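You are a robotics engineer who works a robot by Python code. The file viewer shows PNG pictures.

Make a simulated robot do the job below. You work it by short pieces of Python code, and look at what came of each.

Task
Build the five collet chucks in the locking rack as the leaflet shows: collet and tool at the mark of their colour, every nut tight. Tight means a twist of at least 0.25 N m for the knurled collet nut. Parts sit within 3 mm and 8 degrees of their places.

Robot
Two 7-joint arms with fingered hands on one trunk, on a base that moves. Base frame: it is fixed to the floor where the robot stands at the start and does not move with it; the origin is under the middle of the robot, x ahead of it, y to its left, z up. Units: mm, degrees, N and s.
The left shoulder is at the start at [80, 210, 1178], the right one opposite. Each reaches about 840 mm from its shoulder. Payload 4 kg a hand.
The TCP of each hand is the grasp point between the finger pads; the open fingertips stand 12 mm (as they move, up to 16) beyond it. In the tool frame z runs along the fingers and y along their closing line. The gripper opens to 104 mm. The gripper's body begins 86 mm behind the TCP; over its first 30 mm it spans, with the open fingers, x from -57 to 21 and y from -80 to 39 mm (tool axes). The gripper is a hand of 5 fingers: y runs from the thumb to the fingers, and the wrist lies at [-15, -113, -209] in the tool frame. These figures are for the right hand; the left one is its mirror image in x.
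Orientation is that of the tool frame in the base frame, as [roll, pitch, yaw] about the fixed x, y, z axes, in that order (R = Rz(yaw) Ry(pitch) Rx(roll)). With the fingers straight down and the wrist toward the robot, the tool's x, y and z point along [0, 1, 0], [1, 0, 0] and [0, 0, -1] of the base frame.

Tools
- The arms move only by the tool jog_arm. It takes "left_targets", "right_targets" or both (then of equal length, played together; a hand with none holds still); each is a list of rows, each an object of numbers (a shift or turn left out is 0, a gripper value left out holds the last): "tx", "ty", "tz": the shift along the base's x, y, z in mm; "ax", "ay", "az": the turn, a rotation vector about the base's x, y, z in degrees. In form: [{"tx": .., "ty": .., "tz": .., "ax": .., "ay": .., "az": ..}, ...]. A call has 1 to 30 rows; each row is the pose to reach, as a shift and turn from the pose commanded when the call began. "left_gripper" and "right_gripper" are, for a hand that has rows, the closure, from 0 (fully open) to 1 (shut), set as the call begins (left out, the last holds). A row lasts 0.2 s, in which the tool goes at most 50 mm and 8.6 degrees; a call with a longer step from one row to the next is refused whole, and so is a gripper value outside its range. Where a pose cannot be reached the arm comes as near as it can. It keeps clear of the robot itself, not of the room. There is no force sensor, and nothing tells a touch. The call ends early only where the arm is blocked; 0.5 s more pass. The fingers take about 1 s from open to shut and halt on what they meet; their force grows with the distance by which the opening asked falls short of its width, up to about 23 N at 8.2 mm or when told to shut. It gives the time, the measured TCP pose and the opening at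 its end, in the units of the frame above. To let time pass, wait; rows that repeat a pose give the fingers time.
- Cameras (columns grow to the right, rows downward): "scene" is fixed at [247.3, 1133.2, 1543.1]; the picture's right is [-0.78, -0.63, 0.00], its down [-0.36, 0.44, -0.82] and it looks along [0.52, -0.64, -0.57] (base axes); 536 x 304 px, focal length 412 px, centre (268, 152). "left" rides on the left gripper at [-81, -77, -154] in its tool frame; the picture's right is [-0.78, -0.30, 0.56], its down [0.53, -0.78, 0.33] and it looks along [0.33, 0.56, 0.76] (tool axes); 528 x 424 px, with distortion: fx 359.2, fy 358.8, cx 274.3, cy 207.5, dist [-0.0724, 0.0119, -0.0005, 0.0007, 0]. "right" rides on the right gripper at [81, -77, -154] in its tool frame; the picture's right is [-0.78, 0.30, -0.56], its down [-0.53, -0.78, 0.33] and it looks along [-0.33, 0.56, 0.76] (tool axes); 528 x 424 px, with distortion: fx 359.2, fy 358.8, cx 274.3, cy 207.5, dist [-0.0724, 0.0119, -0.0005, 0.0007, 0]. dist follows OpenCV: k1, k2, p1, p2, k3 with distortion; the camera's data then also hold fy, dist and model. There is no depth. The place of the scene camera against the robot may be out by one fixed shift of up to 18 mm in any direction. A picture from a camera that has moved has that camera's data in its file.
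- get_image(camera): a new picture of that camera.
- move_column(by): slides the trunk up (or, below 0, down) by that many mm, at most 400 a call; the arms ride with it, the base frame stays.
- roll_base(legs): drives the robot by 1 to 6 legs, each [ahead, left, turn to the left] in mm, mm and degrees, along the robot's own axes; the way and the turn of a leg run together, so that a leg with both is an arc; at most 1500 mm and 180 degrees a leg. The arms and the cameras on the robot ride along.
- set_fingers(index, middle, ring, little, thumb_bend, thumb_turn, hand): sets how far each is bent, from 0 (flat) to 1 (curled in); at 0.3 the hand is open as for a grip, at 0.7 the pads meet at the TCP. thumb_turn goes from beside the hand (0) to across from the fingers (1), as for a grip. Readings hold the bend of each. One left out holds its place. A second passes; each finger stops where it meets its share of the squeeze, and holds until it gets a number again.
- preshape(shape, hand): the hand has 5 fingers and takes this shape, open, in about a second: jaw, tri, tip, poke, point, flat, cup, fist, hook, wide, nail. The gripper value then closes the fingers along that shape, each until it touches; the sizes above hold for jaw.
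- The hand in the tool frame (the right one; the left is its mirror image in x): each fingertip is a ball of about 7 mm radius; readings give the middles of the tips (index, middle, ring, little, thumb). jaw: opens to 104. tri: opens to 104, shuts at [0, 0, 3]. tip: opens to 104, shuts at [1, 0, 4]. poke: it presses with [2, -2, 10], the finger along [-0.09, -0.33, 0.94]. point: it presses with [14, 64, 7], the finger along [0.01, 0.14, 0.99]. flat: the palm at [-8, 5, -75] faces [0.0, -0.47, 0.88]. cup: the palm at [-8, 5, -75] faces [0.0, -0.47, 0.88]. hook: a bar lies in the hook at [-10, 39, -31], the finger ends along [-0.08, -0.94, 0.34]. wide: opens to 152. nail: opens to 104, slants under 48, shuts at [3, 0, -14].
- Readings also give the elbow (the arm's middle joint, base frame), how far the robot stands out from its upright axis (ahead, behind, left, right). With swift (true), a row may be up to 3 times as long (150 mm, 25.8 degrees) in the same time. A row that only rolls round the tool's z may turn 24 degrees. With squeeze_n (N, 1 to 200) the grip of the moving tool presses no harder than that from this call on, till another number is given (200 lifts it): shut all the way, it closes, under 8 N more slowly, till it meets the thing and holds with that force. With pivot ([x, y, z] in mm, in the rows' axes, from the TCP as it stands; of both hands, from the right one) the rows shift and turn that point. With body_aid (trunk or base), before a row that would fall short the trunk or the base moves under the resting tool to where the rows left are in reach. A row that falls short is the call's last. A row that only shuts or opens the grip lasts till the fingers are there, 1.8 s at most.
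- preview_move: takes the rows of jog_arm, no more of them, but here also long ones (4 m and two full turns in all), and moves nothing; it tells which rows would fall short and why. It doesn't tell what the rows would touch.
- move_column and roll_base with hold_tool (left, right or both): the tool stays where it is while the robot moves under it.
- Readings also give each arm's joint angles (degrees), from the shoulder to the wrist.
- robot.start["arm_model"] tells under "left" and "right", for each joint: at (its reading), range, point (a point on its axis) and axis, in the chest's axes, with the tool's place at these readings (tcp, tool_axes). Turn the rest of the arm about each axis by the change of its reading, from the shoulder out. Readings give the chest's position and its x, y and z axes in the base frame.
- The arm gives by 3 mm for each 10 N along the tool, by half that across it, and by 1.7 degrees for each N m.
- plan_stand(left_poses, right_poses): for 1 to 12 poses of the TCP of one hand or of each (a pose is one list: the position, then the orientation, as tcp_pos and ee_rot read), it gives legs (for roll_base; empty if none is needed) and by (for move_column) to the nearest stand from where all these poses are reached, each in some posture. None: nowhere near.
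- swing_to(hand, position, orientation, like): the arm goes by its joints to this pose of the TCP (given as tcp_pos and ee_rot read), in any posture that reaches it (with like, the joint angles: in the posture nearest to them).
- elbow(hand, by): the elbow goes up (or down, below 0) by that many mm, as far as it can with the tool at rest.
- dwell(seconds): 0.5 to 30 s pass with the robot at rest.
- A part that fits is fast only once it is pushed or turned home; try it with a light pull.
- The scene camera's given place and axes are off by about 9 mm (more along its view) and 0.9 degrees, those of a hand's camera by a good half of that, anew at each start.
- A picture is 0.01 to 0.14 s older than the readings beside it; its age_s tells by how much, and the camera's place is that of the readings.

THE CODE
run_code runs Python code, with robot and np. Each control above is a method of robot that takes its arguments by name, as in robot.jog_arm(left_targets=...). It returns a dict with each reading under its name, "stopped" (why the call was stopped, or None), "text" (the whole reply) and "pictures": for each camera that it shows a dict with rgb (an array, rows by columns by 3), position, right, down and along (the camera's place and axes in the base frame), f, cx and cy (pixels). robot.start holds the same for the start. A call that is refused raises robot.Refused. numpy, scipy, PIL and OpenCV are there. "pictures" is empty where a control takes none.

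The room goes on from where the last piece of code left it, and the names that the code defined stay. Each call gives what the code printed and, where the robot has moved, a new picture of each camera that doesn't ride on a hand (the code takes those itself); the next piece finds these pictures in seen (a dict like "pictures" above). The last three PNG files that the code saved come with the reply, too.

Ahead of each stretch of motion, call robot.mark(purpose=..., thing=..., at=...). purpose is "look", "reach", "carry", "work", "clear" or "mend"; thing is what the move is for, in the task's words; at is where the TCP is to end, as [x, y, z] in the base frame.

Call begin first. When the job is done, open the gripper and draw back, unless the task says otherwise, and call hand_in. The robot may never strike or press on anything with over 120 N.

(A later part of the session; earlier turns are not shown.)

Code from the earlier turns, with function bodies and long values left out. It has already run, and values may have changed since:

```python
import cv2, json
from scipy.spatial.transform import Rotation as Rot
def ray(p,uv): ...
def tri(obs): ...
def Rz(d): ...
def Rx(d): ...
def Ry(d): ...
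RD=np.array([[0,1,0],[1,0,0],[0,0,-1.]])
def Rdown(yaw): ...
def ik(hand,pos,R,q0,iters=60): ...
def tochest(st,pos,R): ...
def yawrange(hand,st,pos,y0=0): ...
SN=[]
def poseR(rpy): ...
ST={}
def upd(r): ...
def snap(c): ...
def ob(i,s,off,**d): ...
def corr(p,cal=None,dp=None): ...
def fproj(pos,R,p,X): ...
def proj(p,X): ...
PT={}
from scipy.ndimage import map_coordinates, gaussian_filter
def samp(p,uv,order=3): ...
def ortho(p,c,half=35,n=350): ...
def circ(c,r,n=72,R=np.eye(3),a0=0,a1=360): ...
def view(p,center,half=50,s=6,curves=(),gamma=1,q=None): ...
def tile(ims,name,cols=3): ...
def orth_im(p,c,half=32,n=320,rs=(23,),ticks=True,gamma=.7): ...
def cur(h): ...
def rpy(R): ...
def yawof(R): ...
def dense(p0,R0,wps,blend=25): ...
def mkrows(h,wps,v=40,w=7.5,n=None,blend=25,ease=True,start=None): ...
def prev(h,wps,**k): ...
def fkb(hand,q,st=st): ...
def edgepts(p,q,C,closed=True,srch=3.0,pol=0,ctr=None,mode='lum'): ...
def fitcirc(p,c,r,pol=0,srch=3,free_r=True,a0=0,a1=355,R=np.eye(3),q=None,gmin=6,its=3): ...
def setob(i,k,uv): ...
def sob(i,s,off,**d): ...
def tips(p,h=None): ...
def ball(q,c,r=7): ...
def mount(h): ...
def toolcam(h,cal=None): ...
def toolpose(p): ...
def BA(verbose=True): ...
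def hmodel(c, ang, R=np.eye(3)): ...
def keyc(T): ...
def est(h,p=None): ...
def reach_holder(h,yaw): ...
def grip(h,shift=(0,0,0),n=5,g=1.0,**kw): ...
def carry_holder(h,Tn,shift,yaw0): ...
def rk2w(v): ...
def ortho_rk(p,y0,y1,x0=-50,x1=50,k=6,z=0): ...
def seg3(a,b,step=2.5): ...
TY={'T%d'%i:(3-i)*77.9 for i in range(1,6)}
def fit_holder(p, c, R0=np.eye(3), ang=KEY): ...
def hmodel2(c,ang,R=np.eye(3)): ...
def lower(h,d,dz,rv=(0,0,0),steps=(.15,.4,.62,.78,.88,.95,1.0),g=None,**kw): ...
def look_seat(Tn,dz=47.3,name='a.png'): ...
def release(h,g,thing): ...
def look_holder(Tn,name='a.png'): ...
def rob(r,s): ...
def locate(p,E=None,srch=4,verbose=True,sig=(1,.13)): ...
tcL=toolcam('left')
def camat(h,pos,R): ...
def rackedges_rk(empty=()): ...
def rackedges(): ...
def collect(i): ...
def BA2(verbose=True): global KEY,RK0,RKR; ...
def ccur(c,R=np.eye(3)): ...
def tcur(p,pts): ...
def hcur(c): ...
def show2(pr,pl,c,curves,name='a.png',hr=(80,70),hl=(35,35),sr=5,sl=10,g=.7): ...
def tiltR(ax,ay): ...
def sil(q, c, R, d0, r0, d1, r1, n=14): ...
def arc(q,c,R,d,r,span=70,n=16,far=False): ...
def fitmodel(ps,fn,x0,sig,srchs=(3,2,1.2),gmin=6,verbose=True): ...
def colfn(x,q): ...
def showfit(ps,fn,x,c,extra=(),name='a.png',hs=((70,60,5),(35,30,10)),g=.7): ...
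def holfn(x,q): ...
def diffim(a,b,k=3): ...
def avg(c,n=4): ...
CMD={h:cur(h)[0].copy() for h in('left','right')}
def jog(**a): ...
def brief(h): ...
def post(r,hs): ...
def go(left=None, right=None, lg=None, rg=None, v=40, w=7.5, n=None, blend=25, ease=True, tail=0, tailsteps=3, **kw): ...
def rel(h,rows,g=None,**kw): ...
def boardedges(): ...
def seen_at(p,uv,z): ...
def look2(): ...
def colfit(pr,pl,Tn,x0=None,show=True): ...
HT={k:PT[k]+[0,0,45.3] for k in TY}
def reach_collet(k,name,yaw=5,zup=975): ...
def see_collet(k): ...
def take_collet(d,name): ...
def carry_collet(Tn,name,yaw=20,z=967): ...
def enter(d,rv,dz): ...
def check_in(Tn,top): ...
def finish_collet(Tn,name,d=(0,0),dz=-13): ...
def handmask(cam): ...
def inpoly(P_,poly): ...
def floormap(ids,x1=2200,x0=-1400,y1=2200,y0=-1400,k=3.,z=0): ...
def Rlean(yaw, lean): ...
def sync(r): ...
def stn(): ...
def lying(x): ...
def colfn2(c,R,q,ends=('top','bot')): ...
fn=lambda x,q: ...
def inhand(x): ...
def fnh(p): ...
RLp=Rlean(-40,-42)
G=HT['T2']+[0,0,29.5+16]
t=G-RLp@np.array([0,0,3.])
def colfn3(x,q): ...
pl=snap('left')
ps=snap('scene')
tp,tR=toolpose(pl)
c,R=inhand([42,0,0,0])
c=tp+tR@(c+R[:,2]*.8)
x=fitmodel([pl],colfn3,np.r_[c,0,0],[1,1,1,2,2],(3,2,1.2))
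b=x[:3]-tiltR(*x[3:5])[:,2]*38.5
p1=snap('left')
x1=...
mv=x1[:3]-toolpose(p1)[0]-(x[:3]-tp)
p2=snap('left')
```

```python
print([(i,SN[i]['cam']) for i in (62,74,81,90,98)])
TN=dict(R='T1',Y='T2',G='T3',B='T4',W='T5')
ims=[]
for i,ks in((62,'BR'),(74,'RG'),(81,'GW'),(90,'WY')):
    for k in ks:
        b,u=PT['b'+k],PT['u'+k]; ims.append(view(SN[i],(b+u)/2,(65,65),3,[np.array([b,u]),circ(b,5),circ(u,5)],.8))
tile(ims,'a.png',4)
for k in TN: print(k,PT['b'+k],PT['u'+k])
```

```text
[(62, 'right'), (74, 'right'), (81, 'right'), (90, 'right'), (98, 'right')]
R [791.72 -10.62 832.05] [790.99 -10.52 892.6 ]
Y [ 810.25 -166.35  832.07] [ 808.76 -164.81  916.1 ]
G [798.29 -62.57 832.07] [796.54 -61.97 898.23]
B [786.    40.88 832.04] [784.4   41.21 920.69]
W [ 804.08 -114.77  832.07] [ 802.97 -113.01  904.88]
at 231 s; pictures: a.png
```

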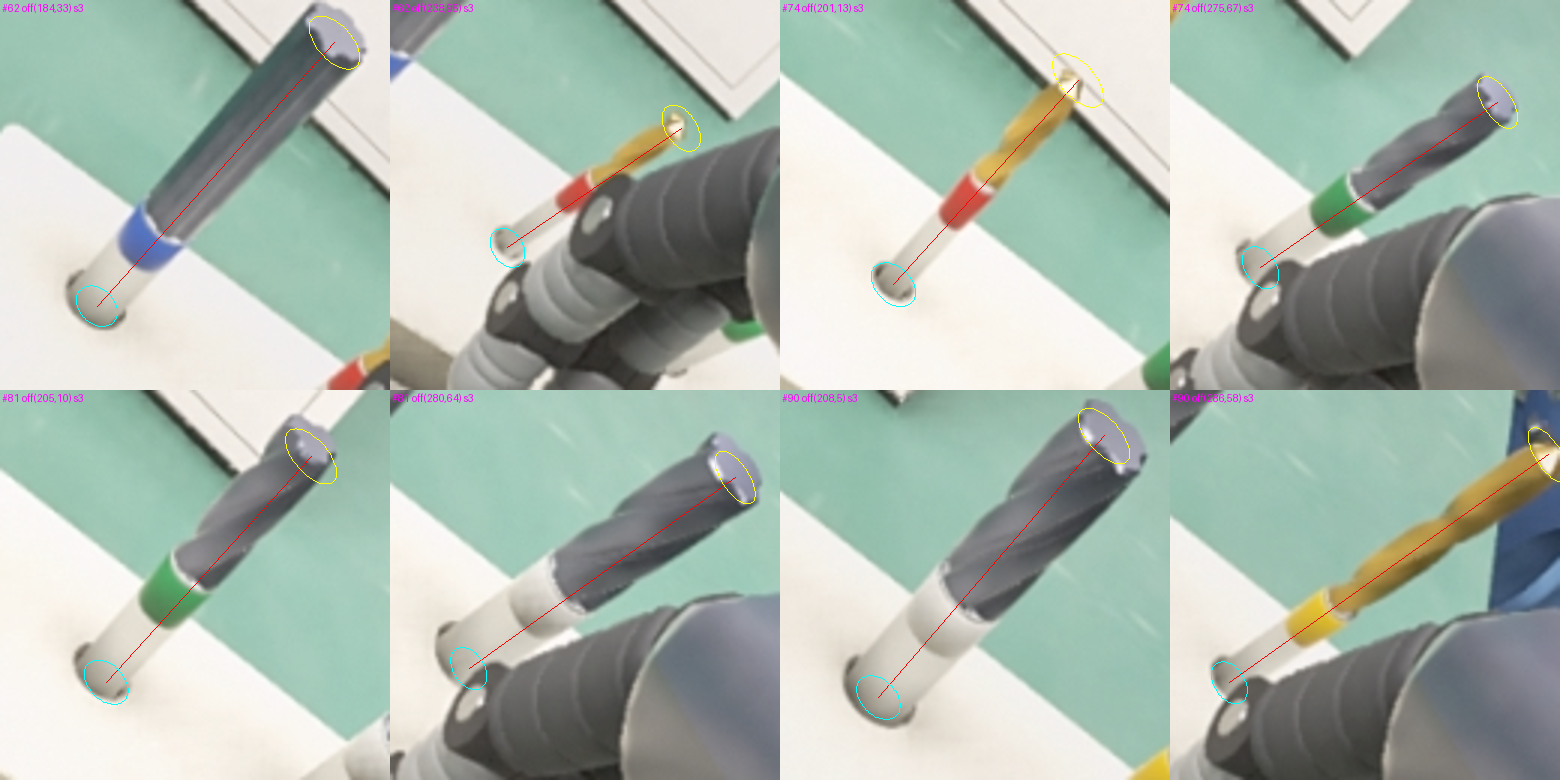

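```python
def onaxis(i,uv,b):
    o,v=ray(corr(SN[i]),uv); s=((b[:2]-o[:2])@v[:2])/(v[:2]@v[:2]); X=o+s*v; return X-np.r_[b[:2],0]
for k,i,uv in [('B',62,(184+336/3,33+37/3)),('R',74,(201+290/3,13+77/3)),('R',62,(238+287/3,95+122/3)),('G',74,(275+327/3,67+97/3)),('G',81,(205+310/3,10+50/3)),('W',90,(208+335/3,5+47/3)),('W',81,(280+345/3,64+80/3)),('Y',90,(286+378/3,58+65/3))]:
    print(k,onaxis(i,uv,PT['b'+k]))
TOP=dict(R=891.5,Y=915,G=897,B=919.5,W=904); DIA=dict(R=6,Y=8,G=10,B=12,W=14)
RL=Rz(-75)@Ry(-32)@RD; C=np.array([592,715,1095.]); PL=C-RL@np.array(tcL['position'])
print(PL,proj(camat('left',PL,RL),np.array([PT[k]+[0,0,z] for k in('T1','T5') for z in (0,60,140)])).round().tolist())
p0=CMD['left']; b=PT['bR']
WL=[(p0+[-15,-15,50],None),([650,520,1020],Rz(-60)@Ry(-15)@Rx(15)@RD),(PL,RL)]
WR=[([b[0],b[1],TOP['R']+50],10)]
for h,W in(('left',WL),('right',WR)): print(robot.preview_move(**{h+'_targets':mkrows(h,W)})['text'][:100])
```

```text
B [  0.04   0.68 920.52]
R [  0.07   1.35 891.56]
R [  0.46   1.26 892.02]
G [  0.28   0.76 897.73]
G [  0.13   2.32 898.92]
W [  0.03   0.45 905.37]
W [  0.8    2.16 904.77]
Y [  0.34   0.92 915.22]
[ 709.1   592.94 1002.53] [[433.0, 242.0], [398.0, 192.0], [340.0, 112.0], [391.0, 115.0], [370.0, 84.0], [340.0, 39.0]]
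every row is in reach
left fingertips at the last pose, as now bent (base frame): [[715.0, 568.0, 10
every row is in reach
right fingertips at the last pose, as now bent (base frame): [[817.0, 4.0, 938
at 231 s; pictures: scene
```

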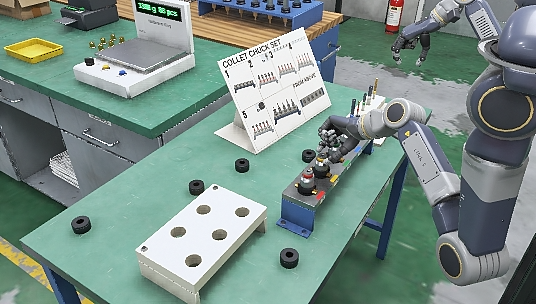

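```python
TOP=dict(R=891.8,Y=915.2,G=898,B=920.4,W=905)
C=np.array([592,728,1095.]); PL=C-RL@np.array(tcL['position']); WL[-1]=(PL,RL)
upd(robot.preshape(shape='tip',hand='right'))
k='R'; u=np.r_[PT['b'+k][:2]+[0,.7],TOP[k]]; t=u-[.8,.5,11.5]
robot.mark(purpose='reach',thing='red tool',at=t.tolist())
go(left=WL,right=[([t[0]-10,t[1],965],10),([t[0],t[1],t[2]+35],10)],rg=.62,v=35,w=7)
go(right=[(t+[0,0,16],10)],v=20,tail=16)
def see_tool(k):
    p=snap('right'); tp,tR=toolpose(p); print(tp,ST['right_fingertips']); u=np.r_[PT['b'+k][:2]+[0,.7],TOP[k]]; b=np.r_[u[:2],832]
    tile([view(p,u-[0,0,25],(80,55),6,[np.array([b,u]),circ(u,DIA[k]/2),circ(b,DIA[k]/2+1)]+tcur(p,[np.array([[0,-20,3.2],[0,20,3.2]]),np.array([[0,0,-20],[0,0,50.]])]),.8)],'a.png'); return p
p=see_tool('R')
```

```text
left [ 706.2  606.  1003.2] err [-2.9   0.06  0.67] yaw -74.6 z [0.137, -0.51, -0.849] open 42.4 q [41, 39, -12, 65, 80, -114, -84] t 235.0
right [788.8 -11.1 916.7] err [-2.12 -0.68  1.4 ] yaw 9.9 z [-0.003, -0.002, -1.0] open 40.3 q [71, 30, -56, 93, 35, -73, -13] t 235.0
right [790.  -10.4 881.2] err [-0.92  0.02  0.9 ] yaw 10.0 z [0.001, 0.002, -1.0] open 40.3 q [72, 27, -57, 90, 33, -68, -17] t 236.5
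[791.25 -10.09 880.85] [[0.1, 26.4, 4.0], [-8.5, -3.4, -47.2], [-25.2, -6.5, -54.4], [-37.2, -8.3, -61.7], [0.4, -28.1, 3.4]]
at 237 s; pictures: scene, a.png
```

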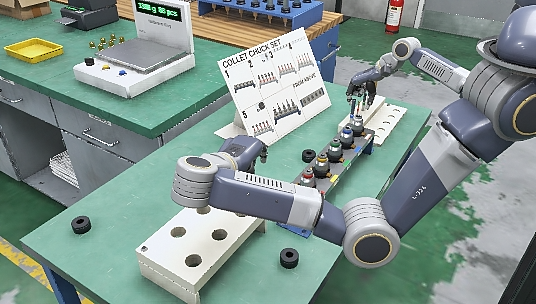

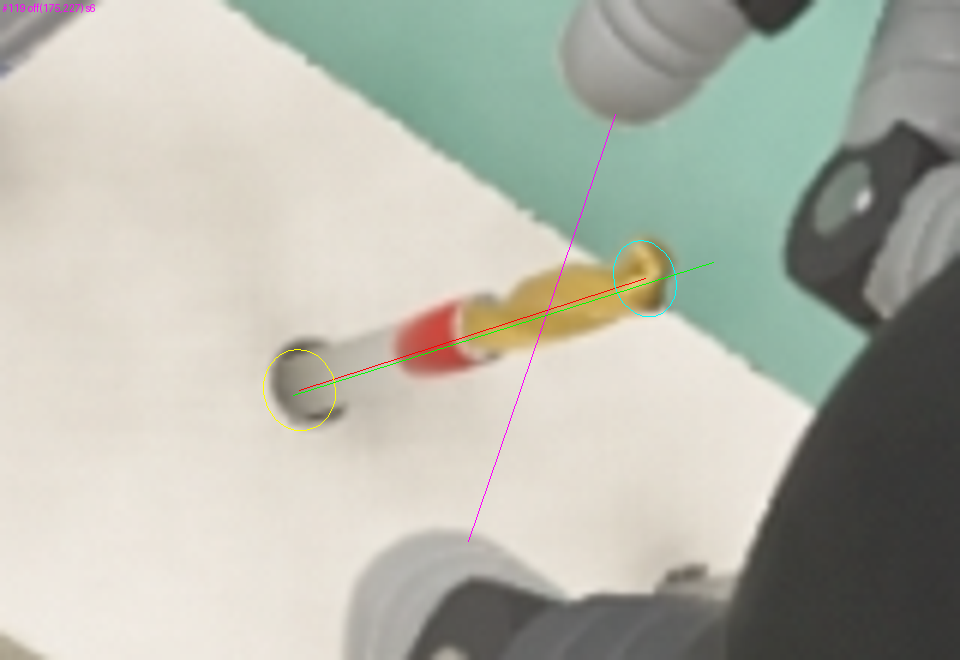

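```python
rel('right',[(0,0,0)],g=.98,squeeze_n=6); p=see_tool('R')
```

```text
right [790.1 -10.4 881.3] err [-0.82  0.02  1.  ] yaw 10.0 z [0.003, 0.002, -1.0] open 3.8 q [72, 26, -57, 90, 33, -68, -17] t 238.6
[791.32 -10.1  880.94] [[2.0, 6.6, 4.5], [-9.4, -2.9, -52.2], [-24.7, -6.9, -60.5], [-36.2, -7.7, -65.6], [0.0, -10.5, 1.9]]
at 239 s; pictures: scene, a.png
```

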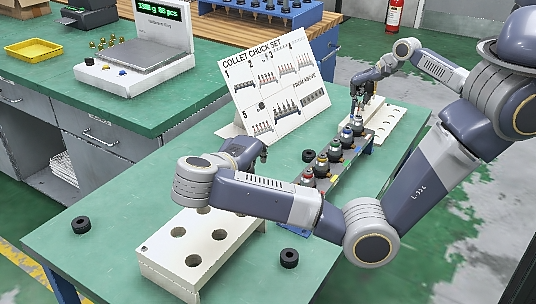

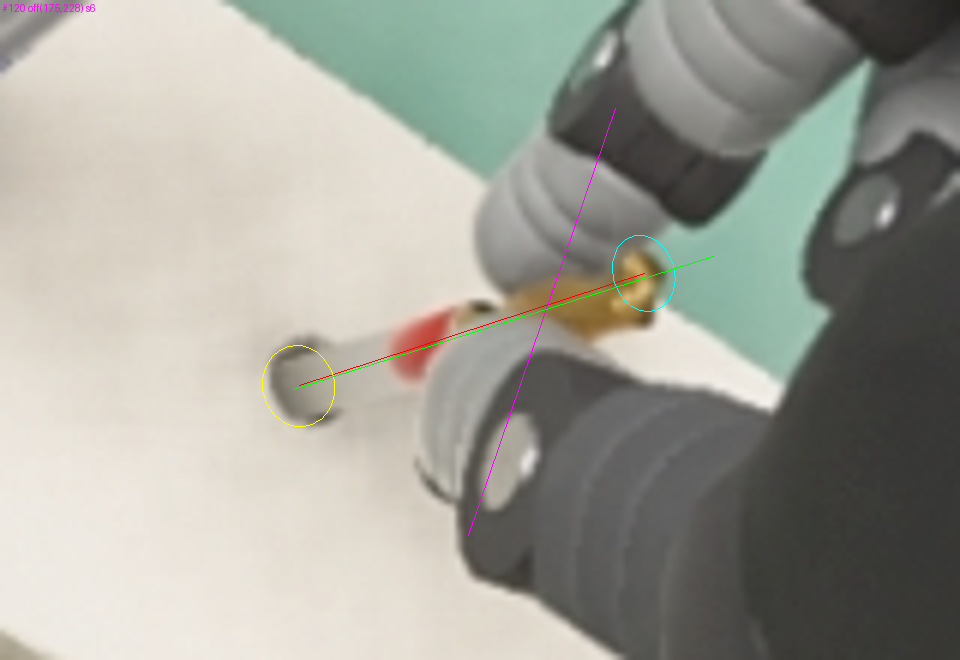

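```python
CT={k:HT[k]+[0,0,12.5] for k in TY}
def carry_tool(k,name,yaw=40,below=76,gap=8,inh=(0.5,-1.5)):
    Tn=TN[k]; p0=CMD['right']; z=CT[Tn][2]+below+gap; t=CT[Tn]-Rdown(yaw)@np.array([inh[0],inh[1],0])+[-.3,-.5,0]
    robot.mark(purpose='carry',thing=name,at=[t[0],t[1],z-45])
    rel('right',[(0,0,4),(0,0,14),(0,0,28),(0,0,42)]) if False else None
    y0=yawof(cur('right')[1])
    wps=[(p0+[0,0,55],None),([735,min(p0[1]+40,60),p0[2]+120],(2*y0+yaw)/3),([712,min(p0[1]+150,110),z+16],(y0+yaw)/2),([t[0],t[1],z+16],yaw)]
    go(right=wps,v=32,blend=20,tail=16); print(ST['right_fingertips'])
    return look2()
pr,pl=carry_tool('R','red tool')
tp,tR=toolpose(pr); ax=np.array([tp+tR@np.array([.5,-1.5,z]) for z in(-10,76)])
tile([view(pr,CT['T1']+[0,0,40],(110,60),4,[ax,circ(CT['T1'],10.2)],.8),view(pl,CT['T1']+[0,0,40],(60,60),4,[ax,circ(CT['T1'],10.2)],.8)],'a.png')
```

```text
right [ 667.2  472.1 1027.9] err [-2.72 -0.63  1.12] yaw 39.8 z [0.0, 0.0, -1.0] open 4.5 q [-4, 55, -62, 96, 27, -89, 42] t 244.5
[[1.1, 7.0, 4.6], [-8.3, -3.0, -54.1], [-25.7, -5.9, -60.2], [-35.3, -7.2, -66.8], [1.0, -10.2, 2.6]]
locate 121 [ 0.88 -0.34  0.26 -0.04 -0.13  0.03] inl 87 of 109
locate 122 [-0.46 -1.28 -1.24  0.08  0.05 -0.03] inl 191 of 286
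located [ 668.54  472.96 1027.93] err [-1.38  0.23  1.15]
at 244 s; pictures: scene, a.png
```

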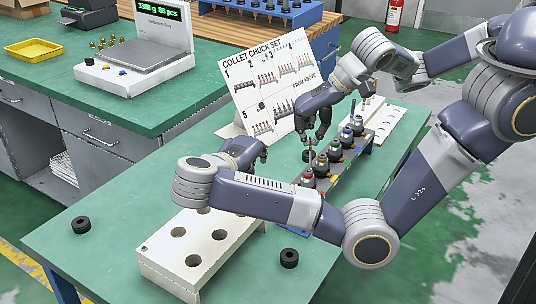

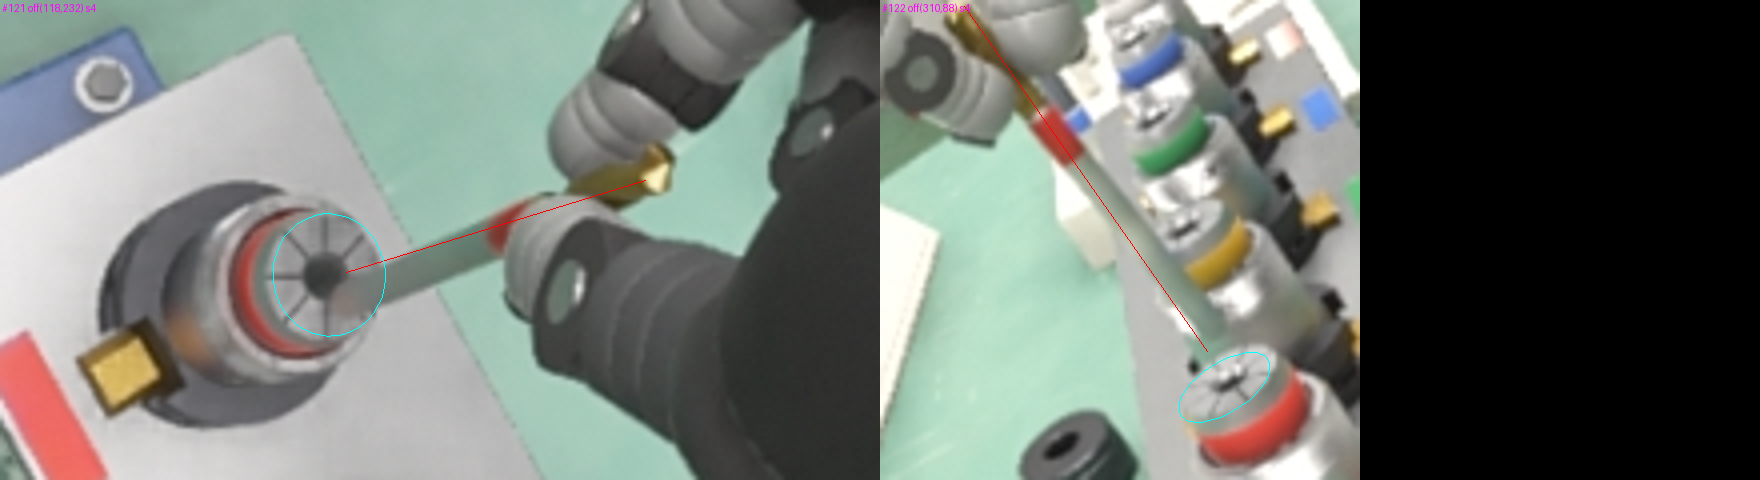

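```python
TP=dict(r0=43.,r1=52.5)
def toolfn(k,free=False):
    r=DIA[k]/2
    def fn(x,q):
        R=tiltR(*x[3:5]); b=x[:3]; r0,r1=(x[5:7] if free else (TP['r0'],TP['r1'])); top=b+R[:,2]*60
        return sil(q,top,R,60-r0+1,r,58,r,20)+sil(q,top,R,60-r1+1,r+.1,60-r0-1,r+.1,6)+[arc(q,top,R,60-r0,r,60,8),arc(q,top,R,59.7,r-.3,70,12)]
    return fn
def axis_from(obsb,obsr):
    b,e1=tri([(corr(p),uv) for p,uv in obsb]); r,e2=tri([(corr(p),uv) for p,uv in obsr]); d=(r-b)/np.linalg.norm(r-b)
    print(b,e1,r,e2,np.linalg.norm(r-b)); return np.r_[b,-np.degrees(d[1]),np.degrees(d[0])]
x0=axis_from([(pr,(118+345/4,232+302/4)),(pl,(310+333/4,88+345/4))],[(pr,(118+508/4,232+228/4)),(pl,(310+185/4,88+150/4))])
x=fitmodel([pr,pl],toolfn('R',True),np.r_[x0,45,54],[1.5,1.5,1.5,2,2,4,4],(2.5,1.5,1.2),gmin=4)
def showtool(pr,pl,k,x,fn,name='a.png',sl=9):
    c=CT[TN[k]]; showfit([pr,pl],fn,x,c+[0,0,24],extra=[circ(c,10.2),circ(c,DIA[k]/2)],hs=((58,36,8),(int(330/sl),int(330/sl),sl)),name=name,g=.8)
showtool(pr,pl,'R',x,toolfn('R',True))
```

```text
[666.55 468.   949.97] [0.5, 0.5] [ 667.6  471.7 1004.2] [0.0, 0.0] 54.36284074599872
fit [664.6  468.1  948.43  -3.03   2.85  45.    54.06] inl [(47, 72), (45, 72)]
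at 244 s; pictures: a.png
```

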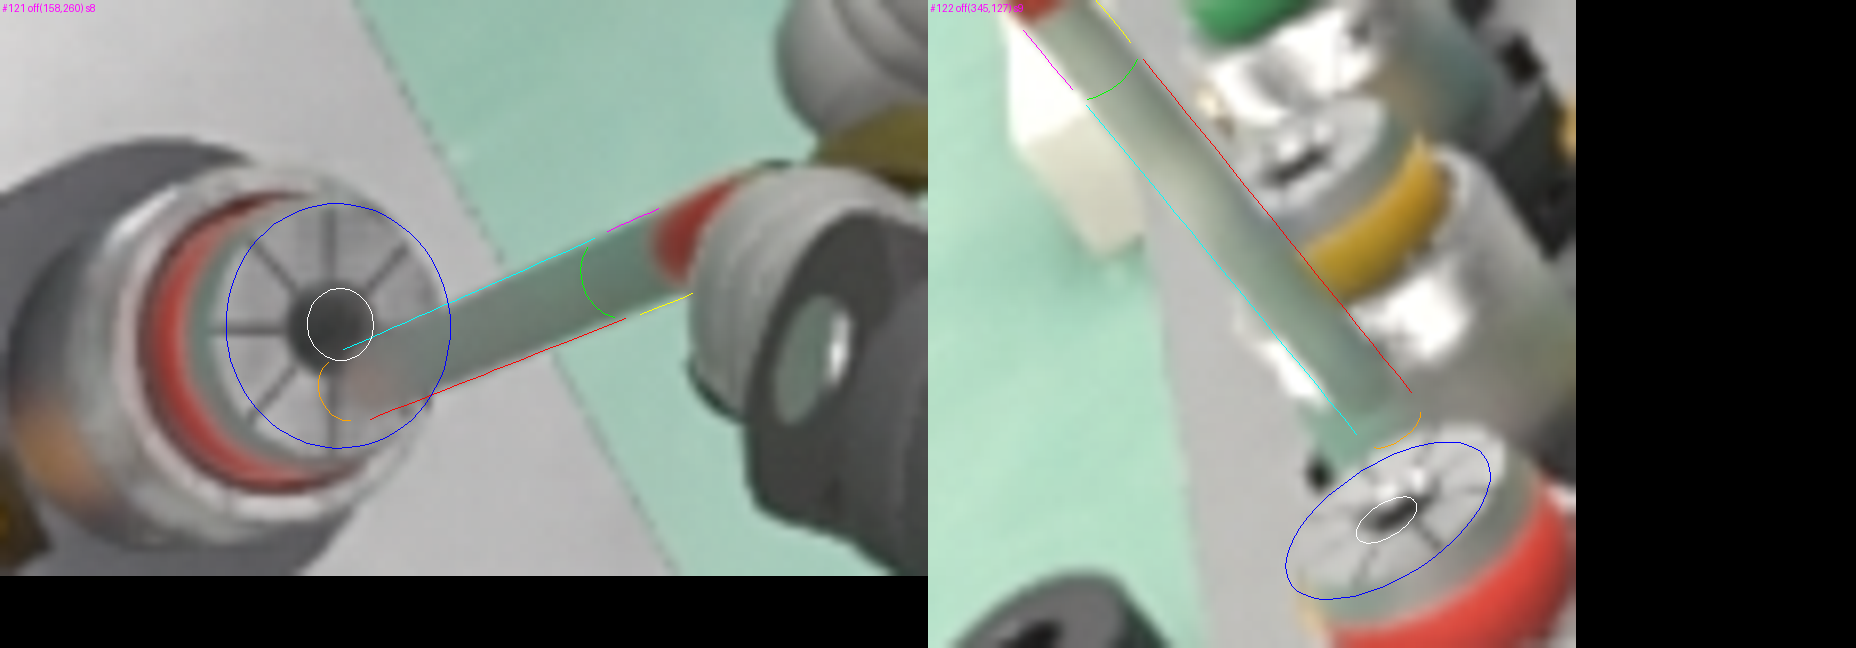

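```python
def borefit(pr,pl,k):
    c=CT[TN[k]]; rb=DIA[k]/2+1.4
    fn=lambda x,q:[circ(x[:3],10.2,40),circ(x[:3],rb,24),arc(q,x[:3],np.eye(3),4.6,11.5,60)]
    x=fitmodel([pr,pl],fn,c,[1,1,.6],(2.5,1.5,1.2),gmin=5); print('bore rel',x-c); return x
def toolfit(pr,pl,k,x0,srchs=(2.5,1.5,1.2)):
    r=DIA[k]/2; z0=x0[2]
    def fn(x,q):
        R=tiltR(*x[2:4]); b=np.array([x[0],x[1],z0]); top=b+R[:,2]*60
        return sil(q,top,R,8,r,57,r,26)
    y=fitmodel([pr,pl],fn,np.r_[x0[:2],x0[3:5]],[1.5,1.5,2,2],srchs,gmin=4); return np.r_[y[:2],z0,y[2:]]
TP=dict(r0=53.5,r1=62)
def align(x,bore,gap,tiltgain=1.,steps=(.3,.65,.9,1)):
    tp=toolpose(pr)[0]; rv=-np.array([x[3],x[4],0])*tiltgain; Rc=Rot.from_rotvec(np.radians(rv)).as_matrix()
    goal=bore+[0,0,gap]+Rc@(tp-x[:3]); d=goal-tp; print('shift',d,'turn',rv)
    rows=[]
    for i,s in enumerate(steps):
        a=min(1,(i+1)/2); rows.append((d[0]*a,d[1]*a,d[2]*s,*(rv*a)))
    rel('right',rows)
    return Rc@(x[:3]-tp)
bore=borefit(pr,pl,'R'); x=toolfit(pr,pl,'R',np.r_[x[:2],951.2,x[3:5]])
offb=align(x,bore,3.5)
pr,pl=look2(); x=toolfit(pr,pl,'R',np.r_[toolpose(pr)[0]+offb,0,0]); bore=borefit(pr,pl,'R'); print('end rel bore',x[:3]-bore)
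CT['T1']=bore; showtool(pr,pl,'R',x,toolfn('R'))
```

```text
fit [667.16 472.59 943.75] inl [(35, 80), (51, 80)]
bore rel [-1.59 -0.06  0.97]
fit [664.61 468.25  -3.05   3.09] inl [(43, 52), (39, 52)]
shift [-1.59  0.25 -3.71] turn [ 3.05 -3.09 -0.  ]
right [ 667.4  473.2 1024.9] err [-0.93  0.22  1.83] yaw 39.8 z [0.054, 0.05, -0.997] open 4.5 q [-2, 52, -64, 99, 23, -86, 44] t 245.4
locate 123 [ 1.28 -0.77 -1.37  0.03  0.01 -0.16] inl 71 of 94
locate 124 [-0.58 -1.31 -1.22  0.09  0.05 -0.03] inl 203 of 291
located [ 667.67  473.17 1024.41] err [-0.66  0.19  1.34]
fit [666.89 472.28  -0.32   0.24] inl [(40, 52), (32, 52)]
fit [667.21 472.59 943.65] inl [(37, 80), (53, 80)]
bore rel [-1.54 -0.06  0.87]
end rel bore [-0.32 -0.31  3.8 ]
at 245 s; pictures: scene, a.png
```

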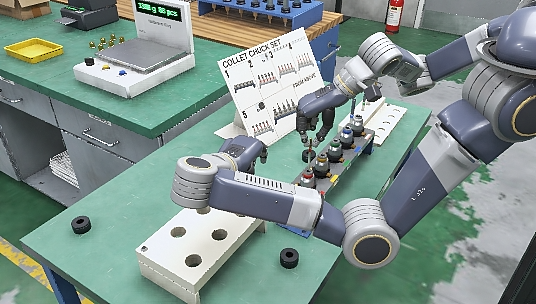

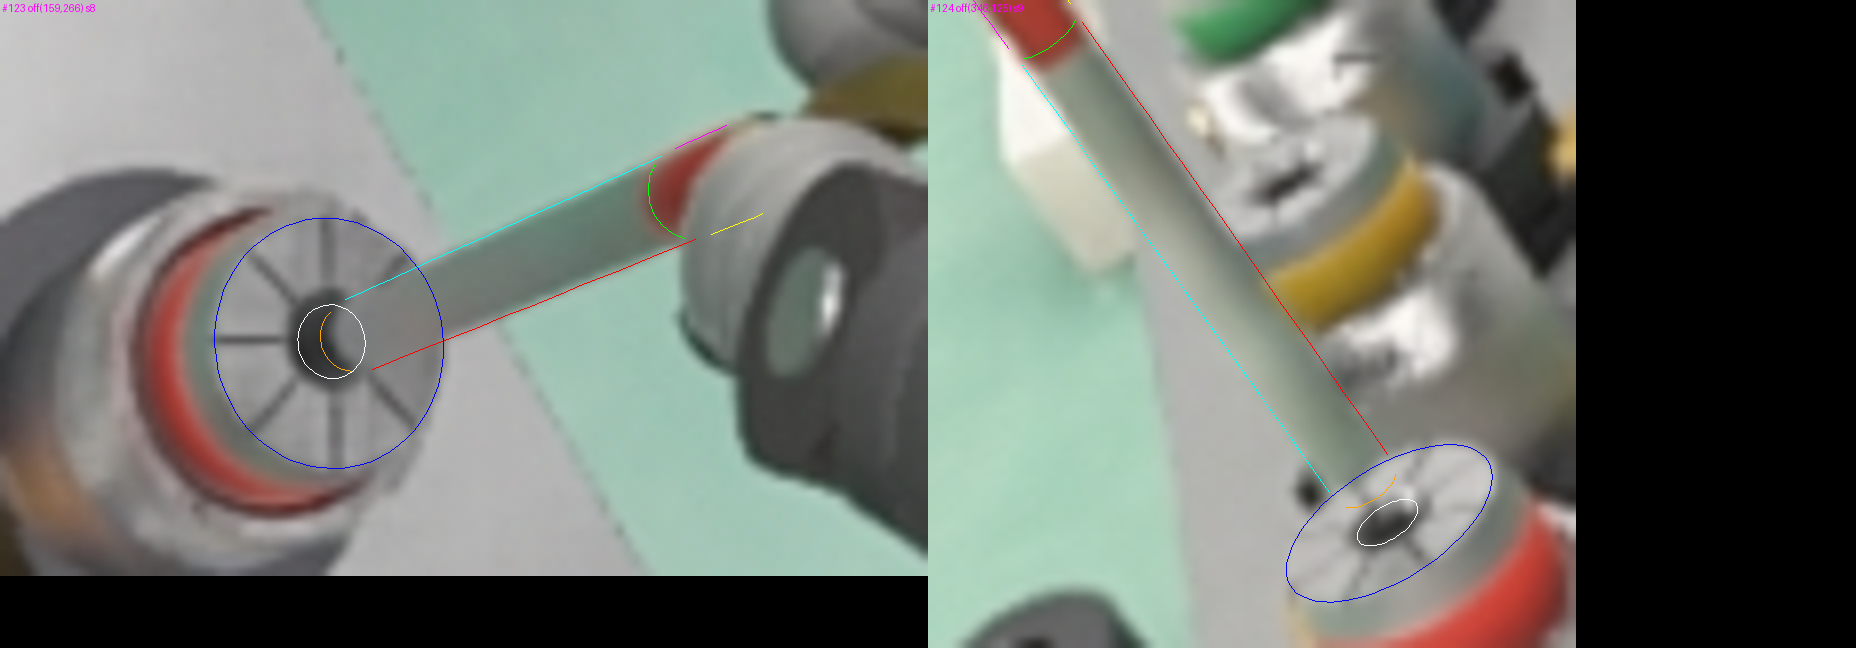

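```python
def tipshift(pa,pb,box=(262,255,296,285)):
    g=lambda p:cv2.resize(np.asarray(p['rgb']).astype(np.uint8),None,fx=4,fy=4,interpolation=cv2.INTER_CUBIC)
    A,B=g(pa),g(pb); x0,y0,x1,y1=[4*v for v in box]; m=48
    r=cv2.matchTemplate(B[y0-m:y1+m,x0-m:x1+m],A[y0:y1,x0:x1],cv2.TM_CCOEFF_NORMED); _,s,_,l=cv2.minMaxLoc(r); return (np.array(l)-m)/4,round(s,2)
def enter_tool(k,x,bore,depth=7):
    global pr,pl
    d=(bore-x[:3]); pa=pr; h=-d[2]
    zs=[-h*.55,-h-.5,-h-3.5,-h-depth]
    rel('right',[(d[0]*.8,d[1]*.8,z) for z in zs]); print(ST['right_fingertips'])
    pr,pl=look2(); print('tip shift px',tipshift(pa,pr))
    tile([view(pa,(245,285),(75,40),4,[],.8),view(pr,(245,285),(75,40),4,[],.8),view(pl,bore+[0,0,20],(40,40),4,[np.array([bore,bore+[0,0,60]])],.8)],'a.png')
enter_tool('R',x,bore)
```

```text
right [ 667.4  472.4 1013.2] err [-1.18 -0.82  0.93] yaw 39.8 z [0.053, 0.048, -0.997] open 4.5 q [-2, 51, -65, 98, 21, -85, 43] t 246.4
[[1.1, 7.0, 4.6], [-8.3, -3.0, -54.1], [-25.7, -5.9, -60.2], [-35.3, -7.2, -66.8], [1.0, -10.2, 2.6]]
locate 125 [-0.09 -0.37 -0.74  0.03  0.08 -0.09] inl 86 of 94
locate 126 [-0.48 -1.18 -1.42  0.06  0.05 -0.03] inl 208 of 285
located [ 668.74  472.66 1012.33] err [ 0.16 -0.56  0.06]
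tip shift px (array([0.25, 0.  ]), 0.99)
at 246 s; pictures: scene, a.png
```

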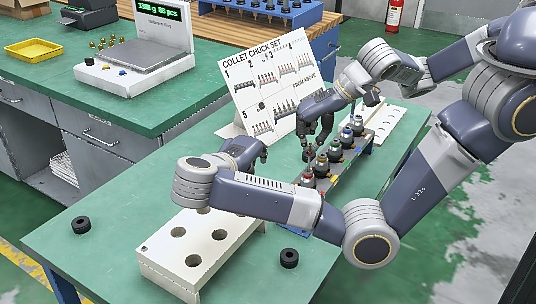

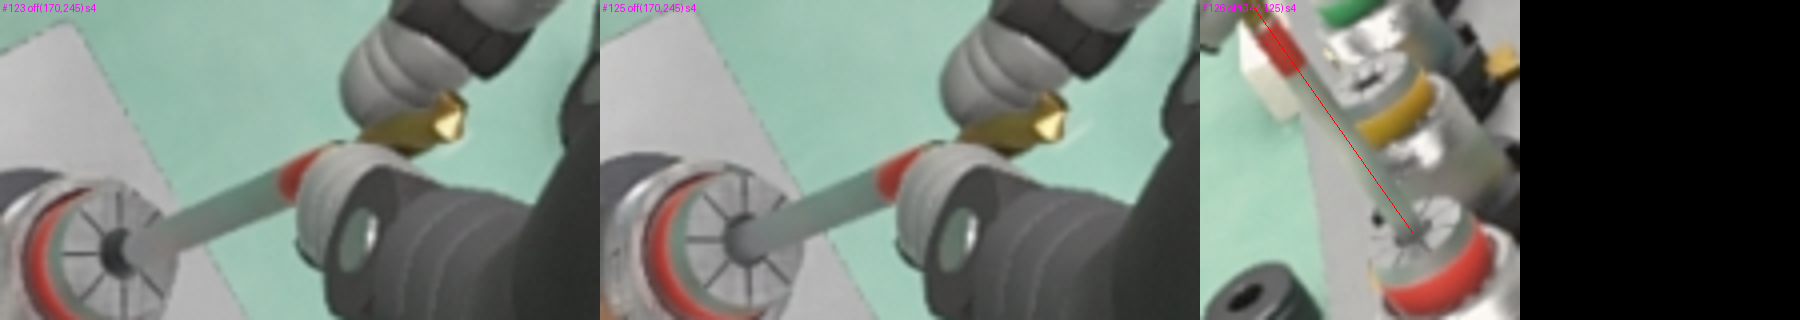

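```python
pa=pr
rel('right',[(-.4,0,-5),(-.4,0,-12),(-.4,0,-19),(-.4,0,-25)])
pr,pl=look2(); print('tip shift px',tipshift(pa,pr))
tile([view(pr,(245,285),(75,40),4,[],.8),view(pl,bore+[0,0,20],(40,40),4,[np.array([bore,bore+[0,0,60]])],.8)],'a.png')
```

```text
right [667.  472.3 988.9] err [-1.18 -0.92  1.63] yaw 39.8 z [0.053, 0.048, -0.997] open 3.9 q [-1, 48, -67, 97, 18, -82, 43] t 247.7
locate 127 [-0.08  0.15 -0.01  0.02  0.03  0.04] inl 80 of 85
locate 128 [-0.45 -1.44 -1.26  0.1   0.06 -0.02] inl 200 of 277
located [668.02 473.08 987.15] err [-0.16 -0.14 -0.12]
tip shift px (array([-0.5 ,  1.25]), 0.98)
at 248 s; pictures: scene, a.png
```

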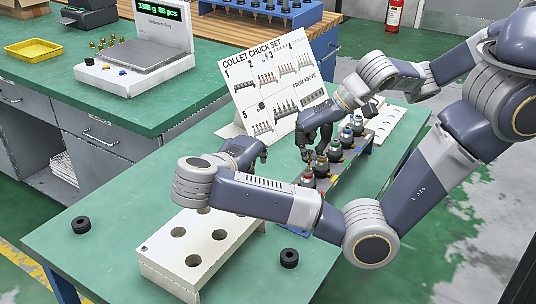

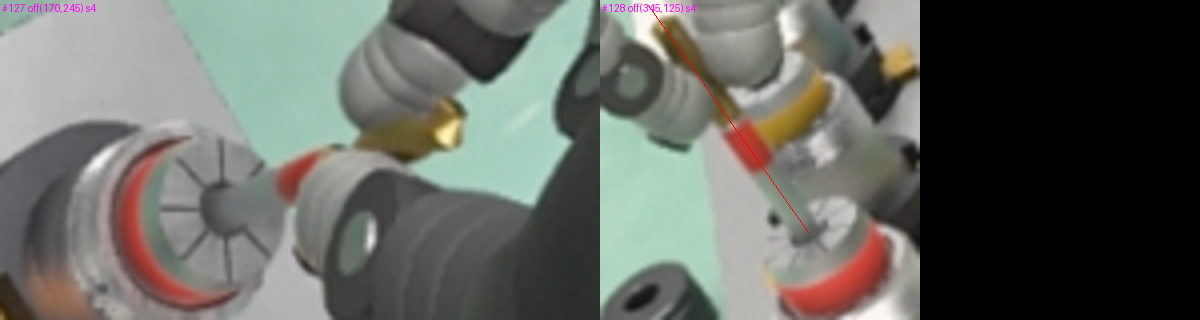

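```python
pb=pl
release('right',.7,'red tool')
pr,pl=look2()
def ringmarks(c,k): return [np.array([c,c+[0,0,80]])]+[circ(c+[0,0,h],DIA[k]/2) for h in(10,15,20,25)]
tile([view(pb,bore+[0,0,25],(30,35),8,ringmarks(bore,'R'),.8),view(pl,bore+[0,0,25],(30,35),8,ringmarks(bore,'R'),.8),view(pr,bore+[0,0,25],(60,40),5,ringmarks(bore,'R'),.8)],'a.png')
```

```text
right [666.9 472.4 989.3] err [-1.28 -0.82  2.03] yaw 39.8 z [0.054, 0.05, -0.997] open 29.0 q [-1, 48, -67, 97, 18, -82, 43] t 249.2
locate 129 [-0.08  0.2  -0.08  0.02  0.03  0.04] inl 73 of 79
locate 130 [-0.47 -1.36 -1.2   0.1   0.06 -0.03] inl 220 of 291
located [667.96 473.19 987.51] err [-0.22 -0.03  0.24]
at 249 s; pictures: scene, a.png
```

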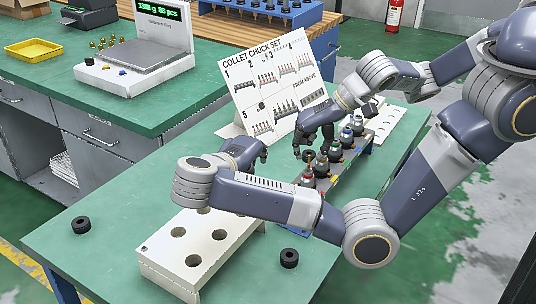

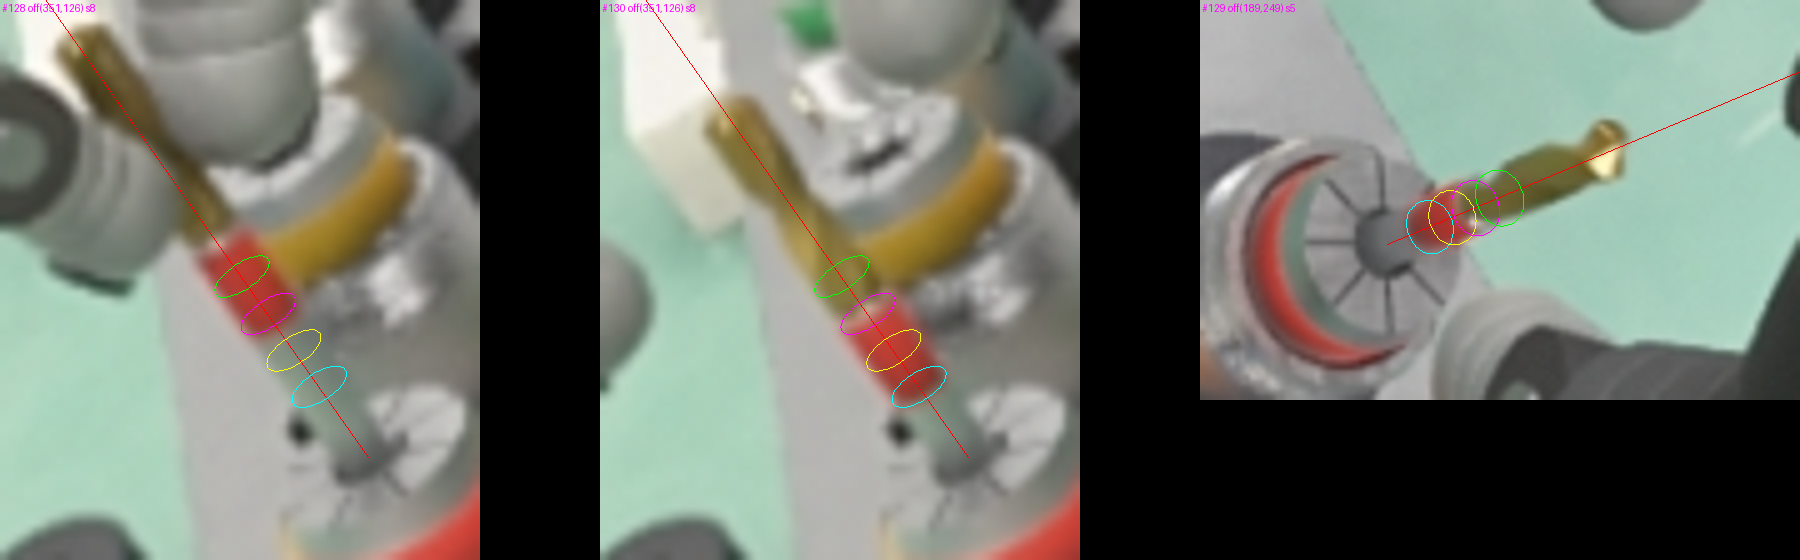

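```python
def reach_tool(k,name,yaw=10,up=25,g=.62):
    u=np.r_[PT['b'+k][:2]+[0,.7],TOP[k]]; t=u-Rdown(yaw)@np.array([.5,-1.,0])-[-.3,.3,12]
    p0=CMD['right']; zz=max(p0[2]+up,1000)
    robot.mark(purpose='reach',thing=name,at=t.tolist())
    go(right=[([p0[0],p0[1],zz],None),([720,min(t[1]+150,100),zz],(yaw+40)/2),([t[0],t[1],975],yaw),(t+[0,0,20],yaw)],rg=g,v=42,blend=22,tail=20)
    return see_tool(k)
def see_tool(k):
    p=snap('right'); tp,tR=toolpose(p); print(tp,ST['right_fingertips']); u=np.r_[PT['b'+k][:2]+[0,.7],TOP[k]]; b=np.r_[u[:2],832]
    tile([view(p,(235,280),(80,45),5,[np.array([b,u]),circ(b,DIA[k]/2+1)]+tcur(p,[np.array([[0,-20,3.2],[0,20,3.2]]),np.array([[.5,-1,-20],[.5,-1,80.]]),circ([.5,-1,tp[2]-TOP[k]],DIA[k]/2)]),.8)],'a.png'); return p
p=reach_tool('Y','yellow tool',yaw=5)
```

```text
right [ 809.4 -166.7  905.9] err [-2.19 -0.33  2.7 ] yaw 5.5 z [0.0, -0.002, -1.0] open 36.8 q [74, 45, -52, 68, 52, -65, -29] t 254.5
[ 810.28 -165.9   904.51] [[-0.1, 27.1, 3.6], [-8.1, -4.1, -48.1], [-25.2, -6.4, -54.8], [-37.2, -7.6, -62.0], [0.7, -27.4, 3.3]]
at 255 s; pictures: scene, a.png
```

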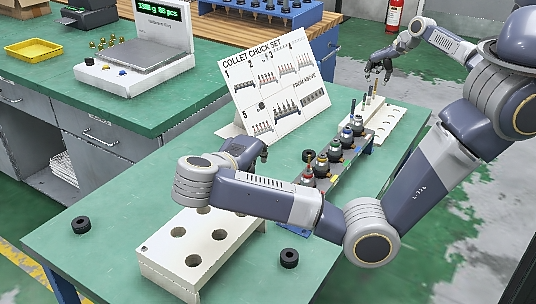

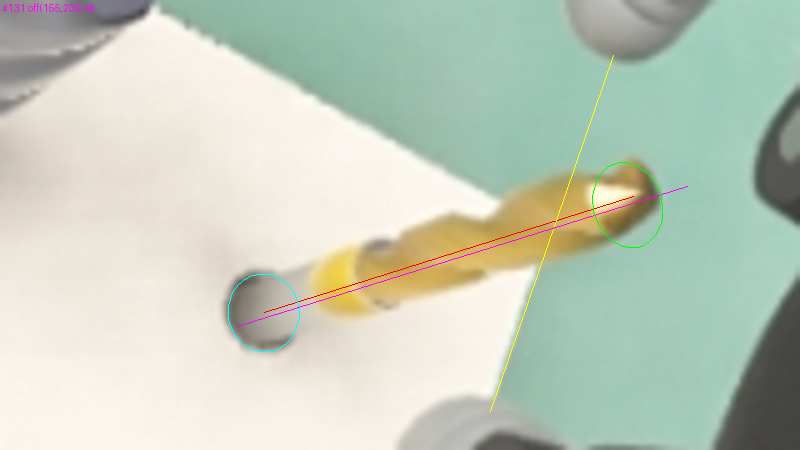

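```python
def carry_tool(k,name,yaw=40,gap=9,pre=3.0):
    Tn=TN[k]; zg=.5*(cur('right')[0][2]+toolpose(SN[-1])[0][2]); below=zg-804.3
    rel('right',[(0,0,0)],g=1-(DIA[k]-5)/104,squeeze_n=6); print(ST['right_fingertips']); assert DIA[k]-4<ST['right_opening']<DIA[k]+2
    p0=CMD['right']; z=CT[Tn][2]+below+gap; t=CT[Tn]-Rdown(yaw)@np.array([.5,-1.2,0])+[.8,0,0]
    robot.mark(purpose='carry',thing=name,at=[t[0],t[1],z-gap-38])
    y0=yawof(cur('right')[1]); Rf=Rz(yaw)@Ry(-pre)@RD
    wps=[(p0+[0,0,58],None),([735,min(p0[1]+50,50),p0[2]+125],(2*y0+yaw)/3),([712,min(p0[1]+200,105),z+16],(y0+yaw)/2),([t[0],t[1],z+16],Rf)]
    go(right=wps,v=32,blend=20,tail=16); print(ST['right_fingertips'],below)
    return below
def measure_tool(k,below,tilt0=(0,0),first=True):
    global pr,pl
    pr,pl=look2(); tp,tR=toolpose(pr); G=tp+tR@np.array([.5,-1.2,3])
    best=None; r=DIA[k]/2
    # coarse search over the tilt, by edge strength along the shank
    qs=[corr(pr),corr(pl)]; ims=[gaussian_filter(np.asarray(p['rgb']).astype(float),(.5,.5,0)) for p in(pr,pl)]
    def score(ax,ay,dx=0,dy=0):
        R=tiltR(ax,ay); b=G+[dx,dy,0]-R[:,2]*(below-3); s=0
        for q,im in zip(qs,ims):
            a=proj(q,np.concatenate(sil(q,b+R[:,2]*60,R,0,r+.7,56,r+.7,16))); c=proj(q,np.concatenate(sil(q,b+R[:,2]*60,R,0,r-.7,56,r-.7,16)))
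            f_=lambda uv:np.stack([map_coordinates(im[...,j],[uv[:,1]-.5,uv[:,0]-.5],order=1,mode='nearest') for j in range(3)],1)
            s+=np.minimum(np.linalg.norm(f_(a)-f_(c),axis=1),40).mean()
        return s
    cand=sorted([(-score(ax,ay),ax,ay) for ax in np.arange(-4,4.1,.5) for ay in np.arange(-4,4.1,.5)])[:3]
    cand=sorted([(-score(ax+a,ay+b_,dx,dy),ax+a,ay+b_,dx,dy) for _,ax,ay in cand[:1] for a in(-1,0,1) for b_ in(-1,0,1) for dx in(-1.2,0,1.2) for dy in(-1.2,0,1.2)])
    _,ax,ay,dx,dy=cand[0]; b=G+[dx,dy,0]-tiltR(ax,ay)[:,2]*(below-3)
    x=toolfit(pr,pl,k,np.r_[b,ax,ay],(2,1.5,1.2)); bore=borefit(pr,pl,k); print('end rel bore',x[:3]-bore,'tilt',x[3:5])
    showtool(pr,pl,k,x,toolfn(k)); return x,bore
below=carry_tool('Y','yellow tool')
x,bore=measure_tool('Y',below)
```

```text
right [ 809.4 -166.8  905.7] err [-2.19 -0.43  2.5 ] yaw 5.5 z [0.0, -0.002, -1.0] open 5.1 q [74, 45, -52, 68, 52, -65, -29] t 256.4
[[1.1, 7.3, 4.1], [-8.4, -4.8, -52.6], [-24.9, -7.2, -59.9], [-35.2, -7.1, -65.8], [-0.1, -12.5, 3.0]]
right [ 678.7  394.6 1055.7] err [-1.2  -0.94  3.02] yaw 39.7 z [0.038, 0.041, -0.998] open 1.7 q [14, 57, -68, 110, 34, -89, 41] t 262.9
[[0.8, 7.1, 4.9], [-8.3, -3.5, -52.5], [-25.6, -6.9, -60.5], [-35.2, -7.1, -65.8], [-0.4, -11.4, 2.3]] 100.90302927165897
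locate 132 [-0.14  0.07 -0.2   0.   -0.04 -0.06] inl 133 of 156
locate 133 [-0.56 -1.21 -1.1   0.08  0.05 -0.02] inl 224 of 295
located [ 678.88  395.29 1054.65] err [-1.02 -0.25  1.96]
fit [672.07 392.62  -2.45   2.67] inl [(46, 52), (30, 52)]
fit [677.68 395.49 943.62] inl [(31, 80), (42, 80)]
bore rel [-0.17  0.34  0.84]
end rel bore [-5.61 -2.88 10.19] tilt [-2.45  2.67]
at 263 s; pictures: scene, a.png
```

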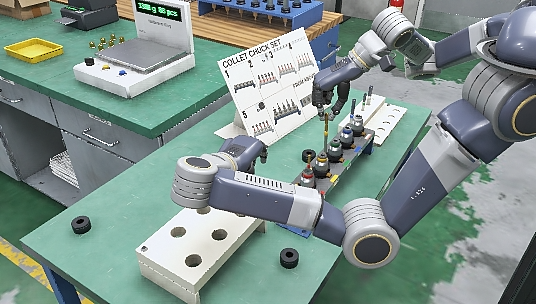

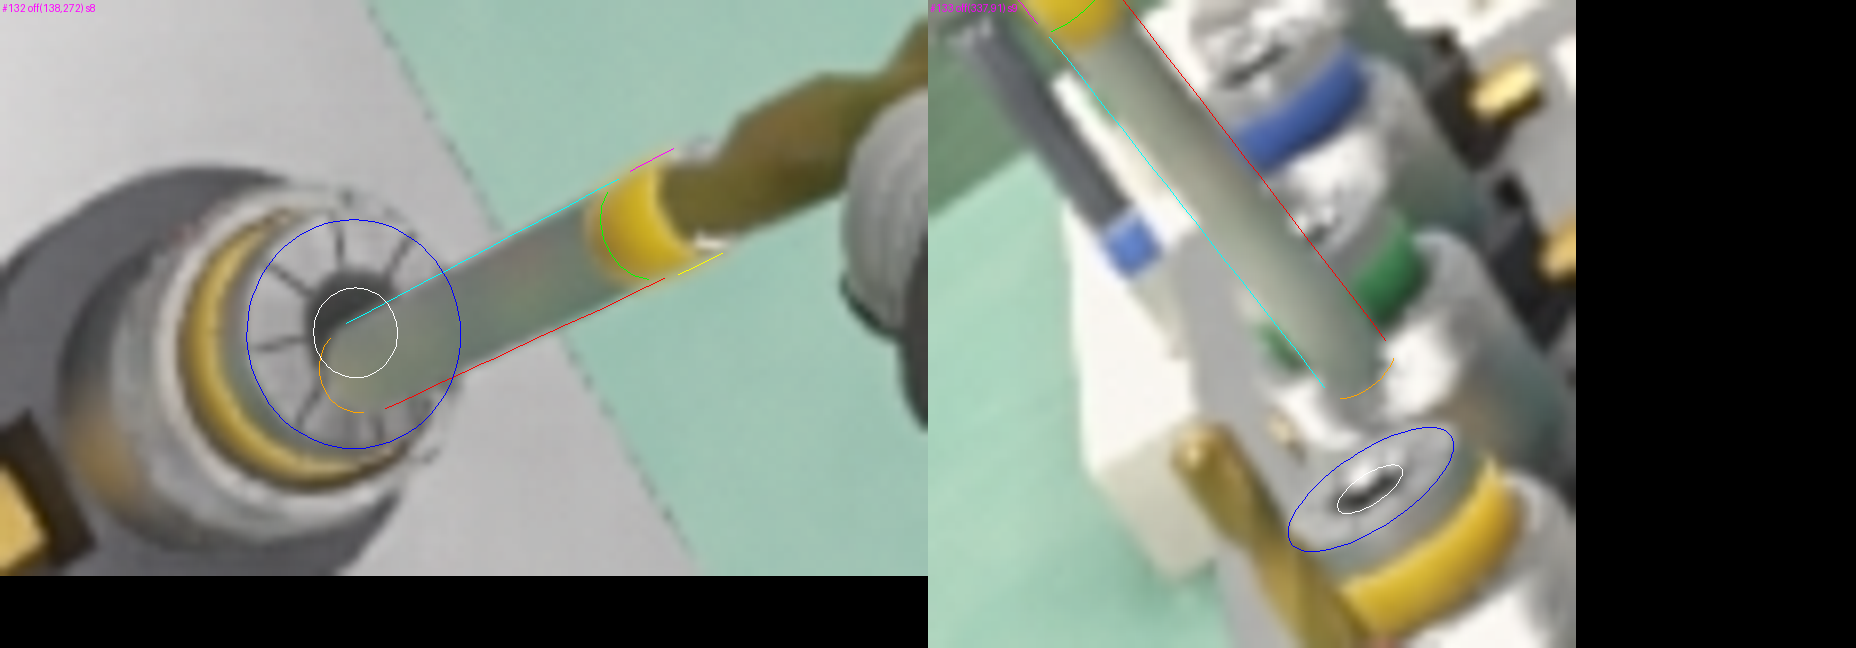

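```python
def realign(k,x,bore,gap=3.5,show=True):
    global pr,pl
    offb=align(x,bore,gap)
    pr,pl=look2(); x=toolfit(pr,pl,k,np.r_[toolpose(pr)[0]+offb,0,0]); bore=borefit(pr,pl,k); print('end rel bore',x[:3]-bore,'tilt',x[3:5])
    CT[TN[k]]=bore
    if show: showtool(pr,pl,k,x,toolfn(k))
    return x,bore
x[2]-=1.2
x,bore=realign('Y',x,bore)
```

```text
shift [ 0.85 -1.48 -5.26] turn [ 2.45 -2.67 -0.  ]
right [ 677.6  394.5 1049.2] err [-3.15  0.44  1.78] yaw 39.6 z [0.085, 0.077, -0.993] open 3.0 q [17, 54, -70, 113, 29, -86, 41] t 264.2
locate 134 [-0.68 -0.48  0.27 -0.02 -0.   -0.07] inl 125 of 146
locate 135 [-0.56 -1.31 -1.09  0.1   0.05 -0.02] inl 216 of 294
located [ 678.76  394.05 1049.09] err [-1.99 -0.02  1.67]
fit [677.47 393.56  -1.26  -0.02] inl [(42, 52), (30, 52)]
fit [677.72 395.57 943.61] inl [(38, 80), (39, 80)]
bore rel [-0.14  0.42  0.83]
end rel bore [-0.24 -2.01  3.22] tilt [-1.26 -0.02]
at 264 s; pictures: scene, a.png
```

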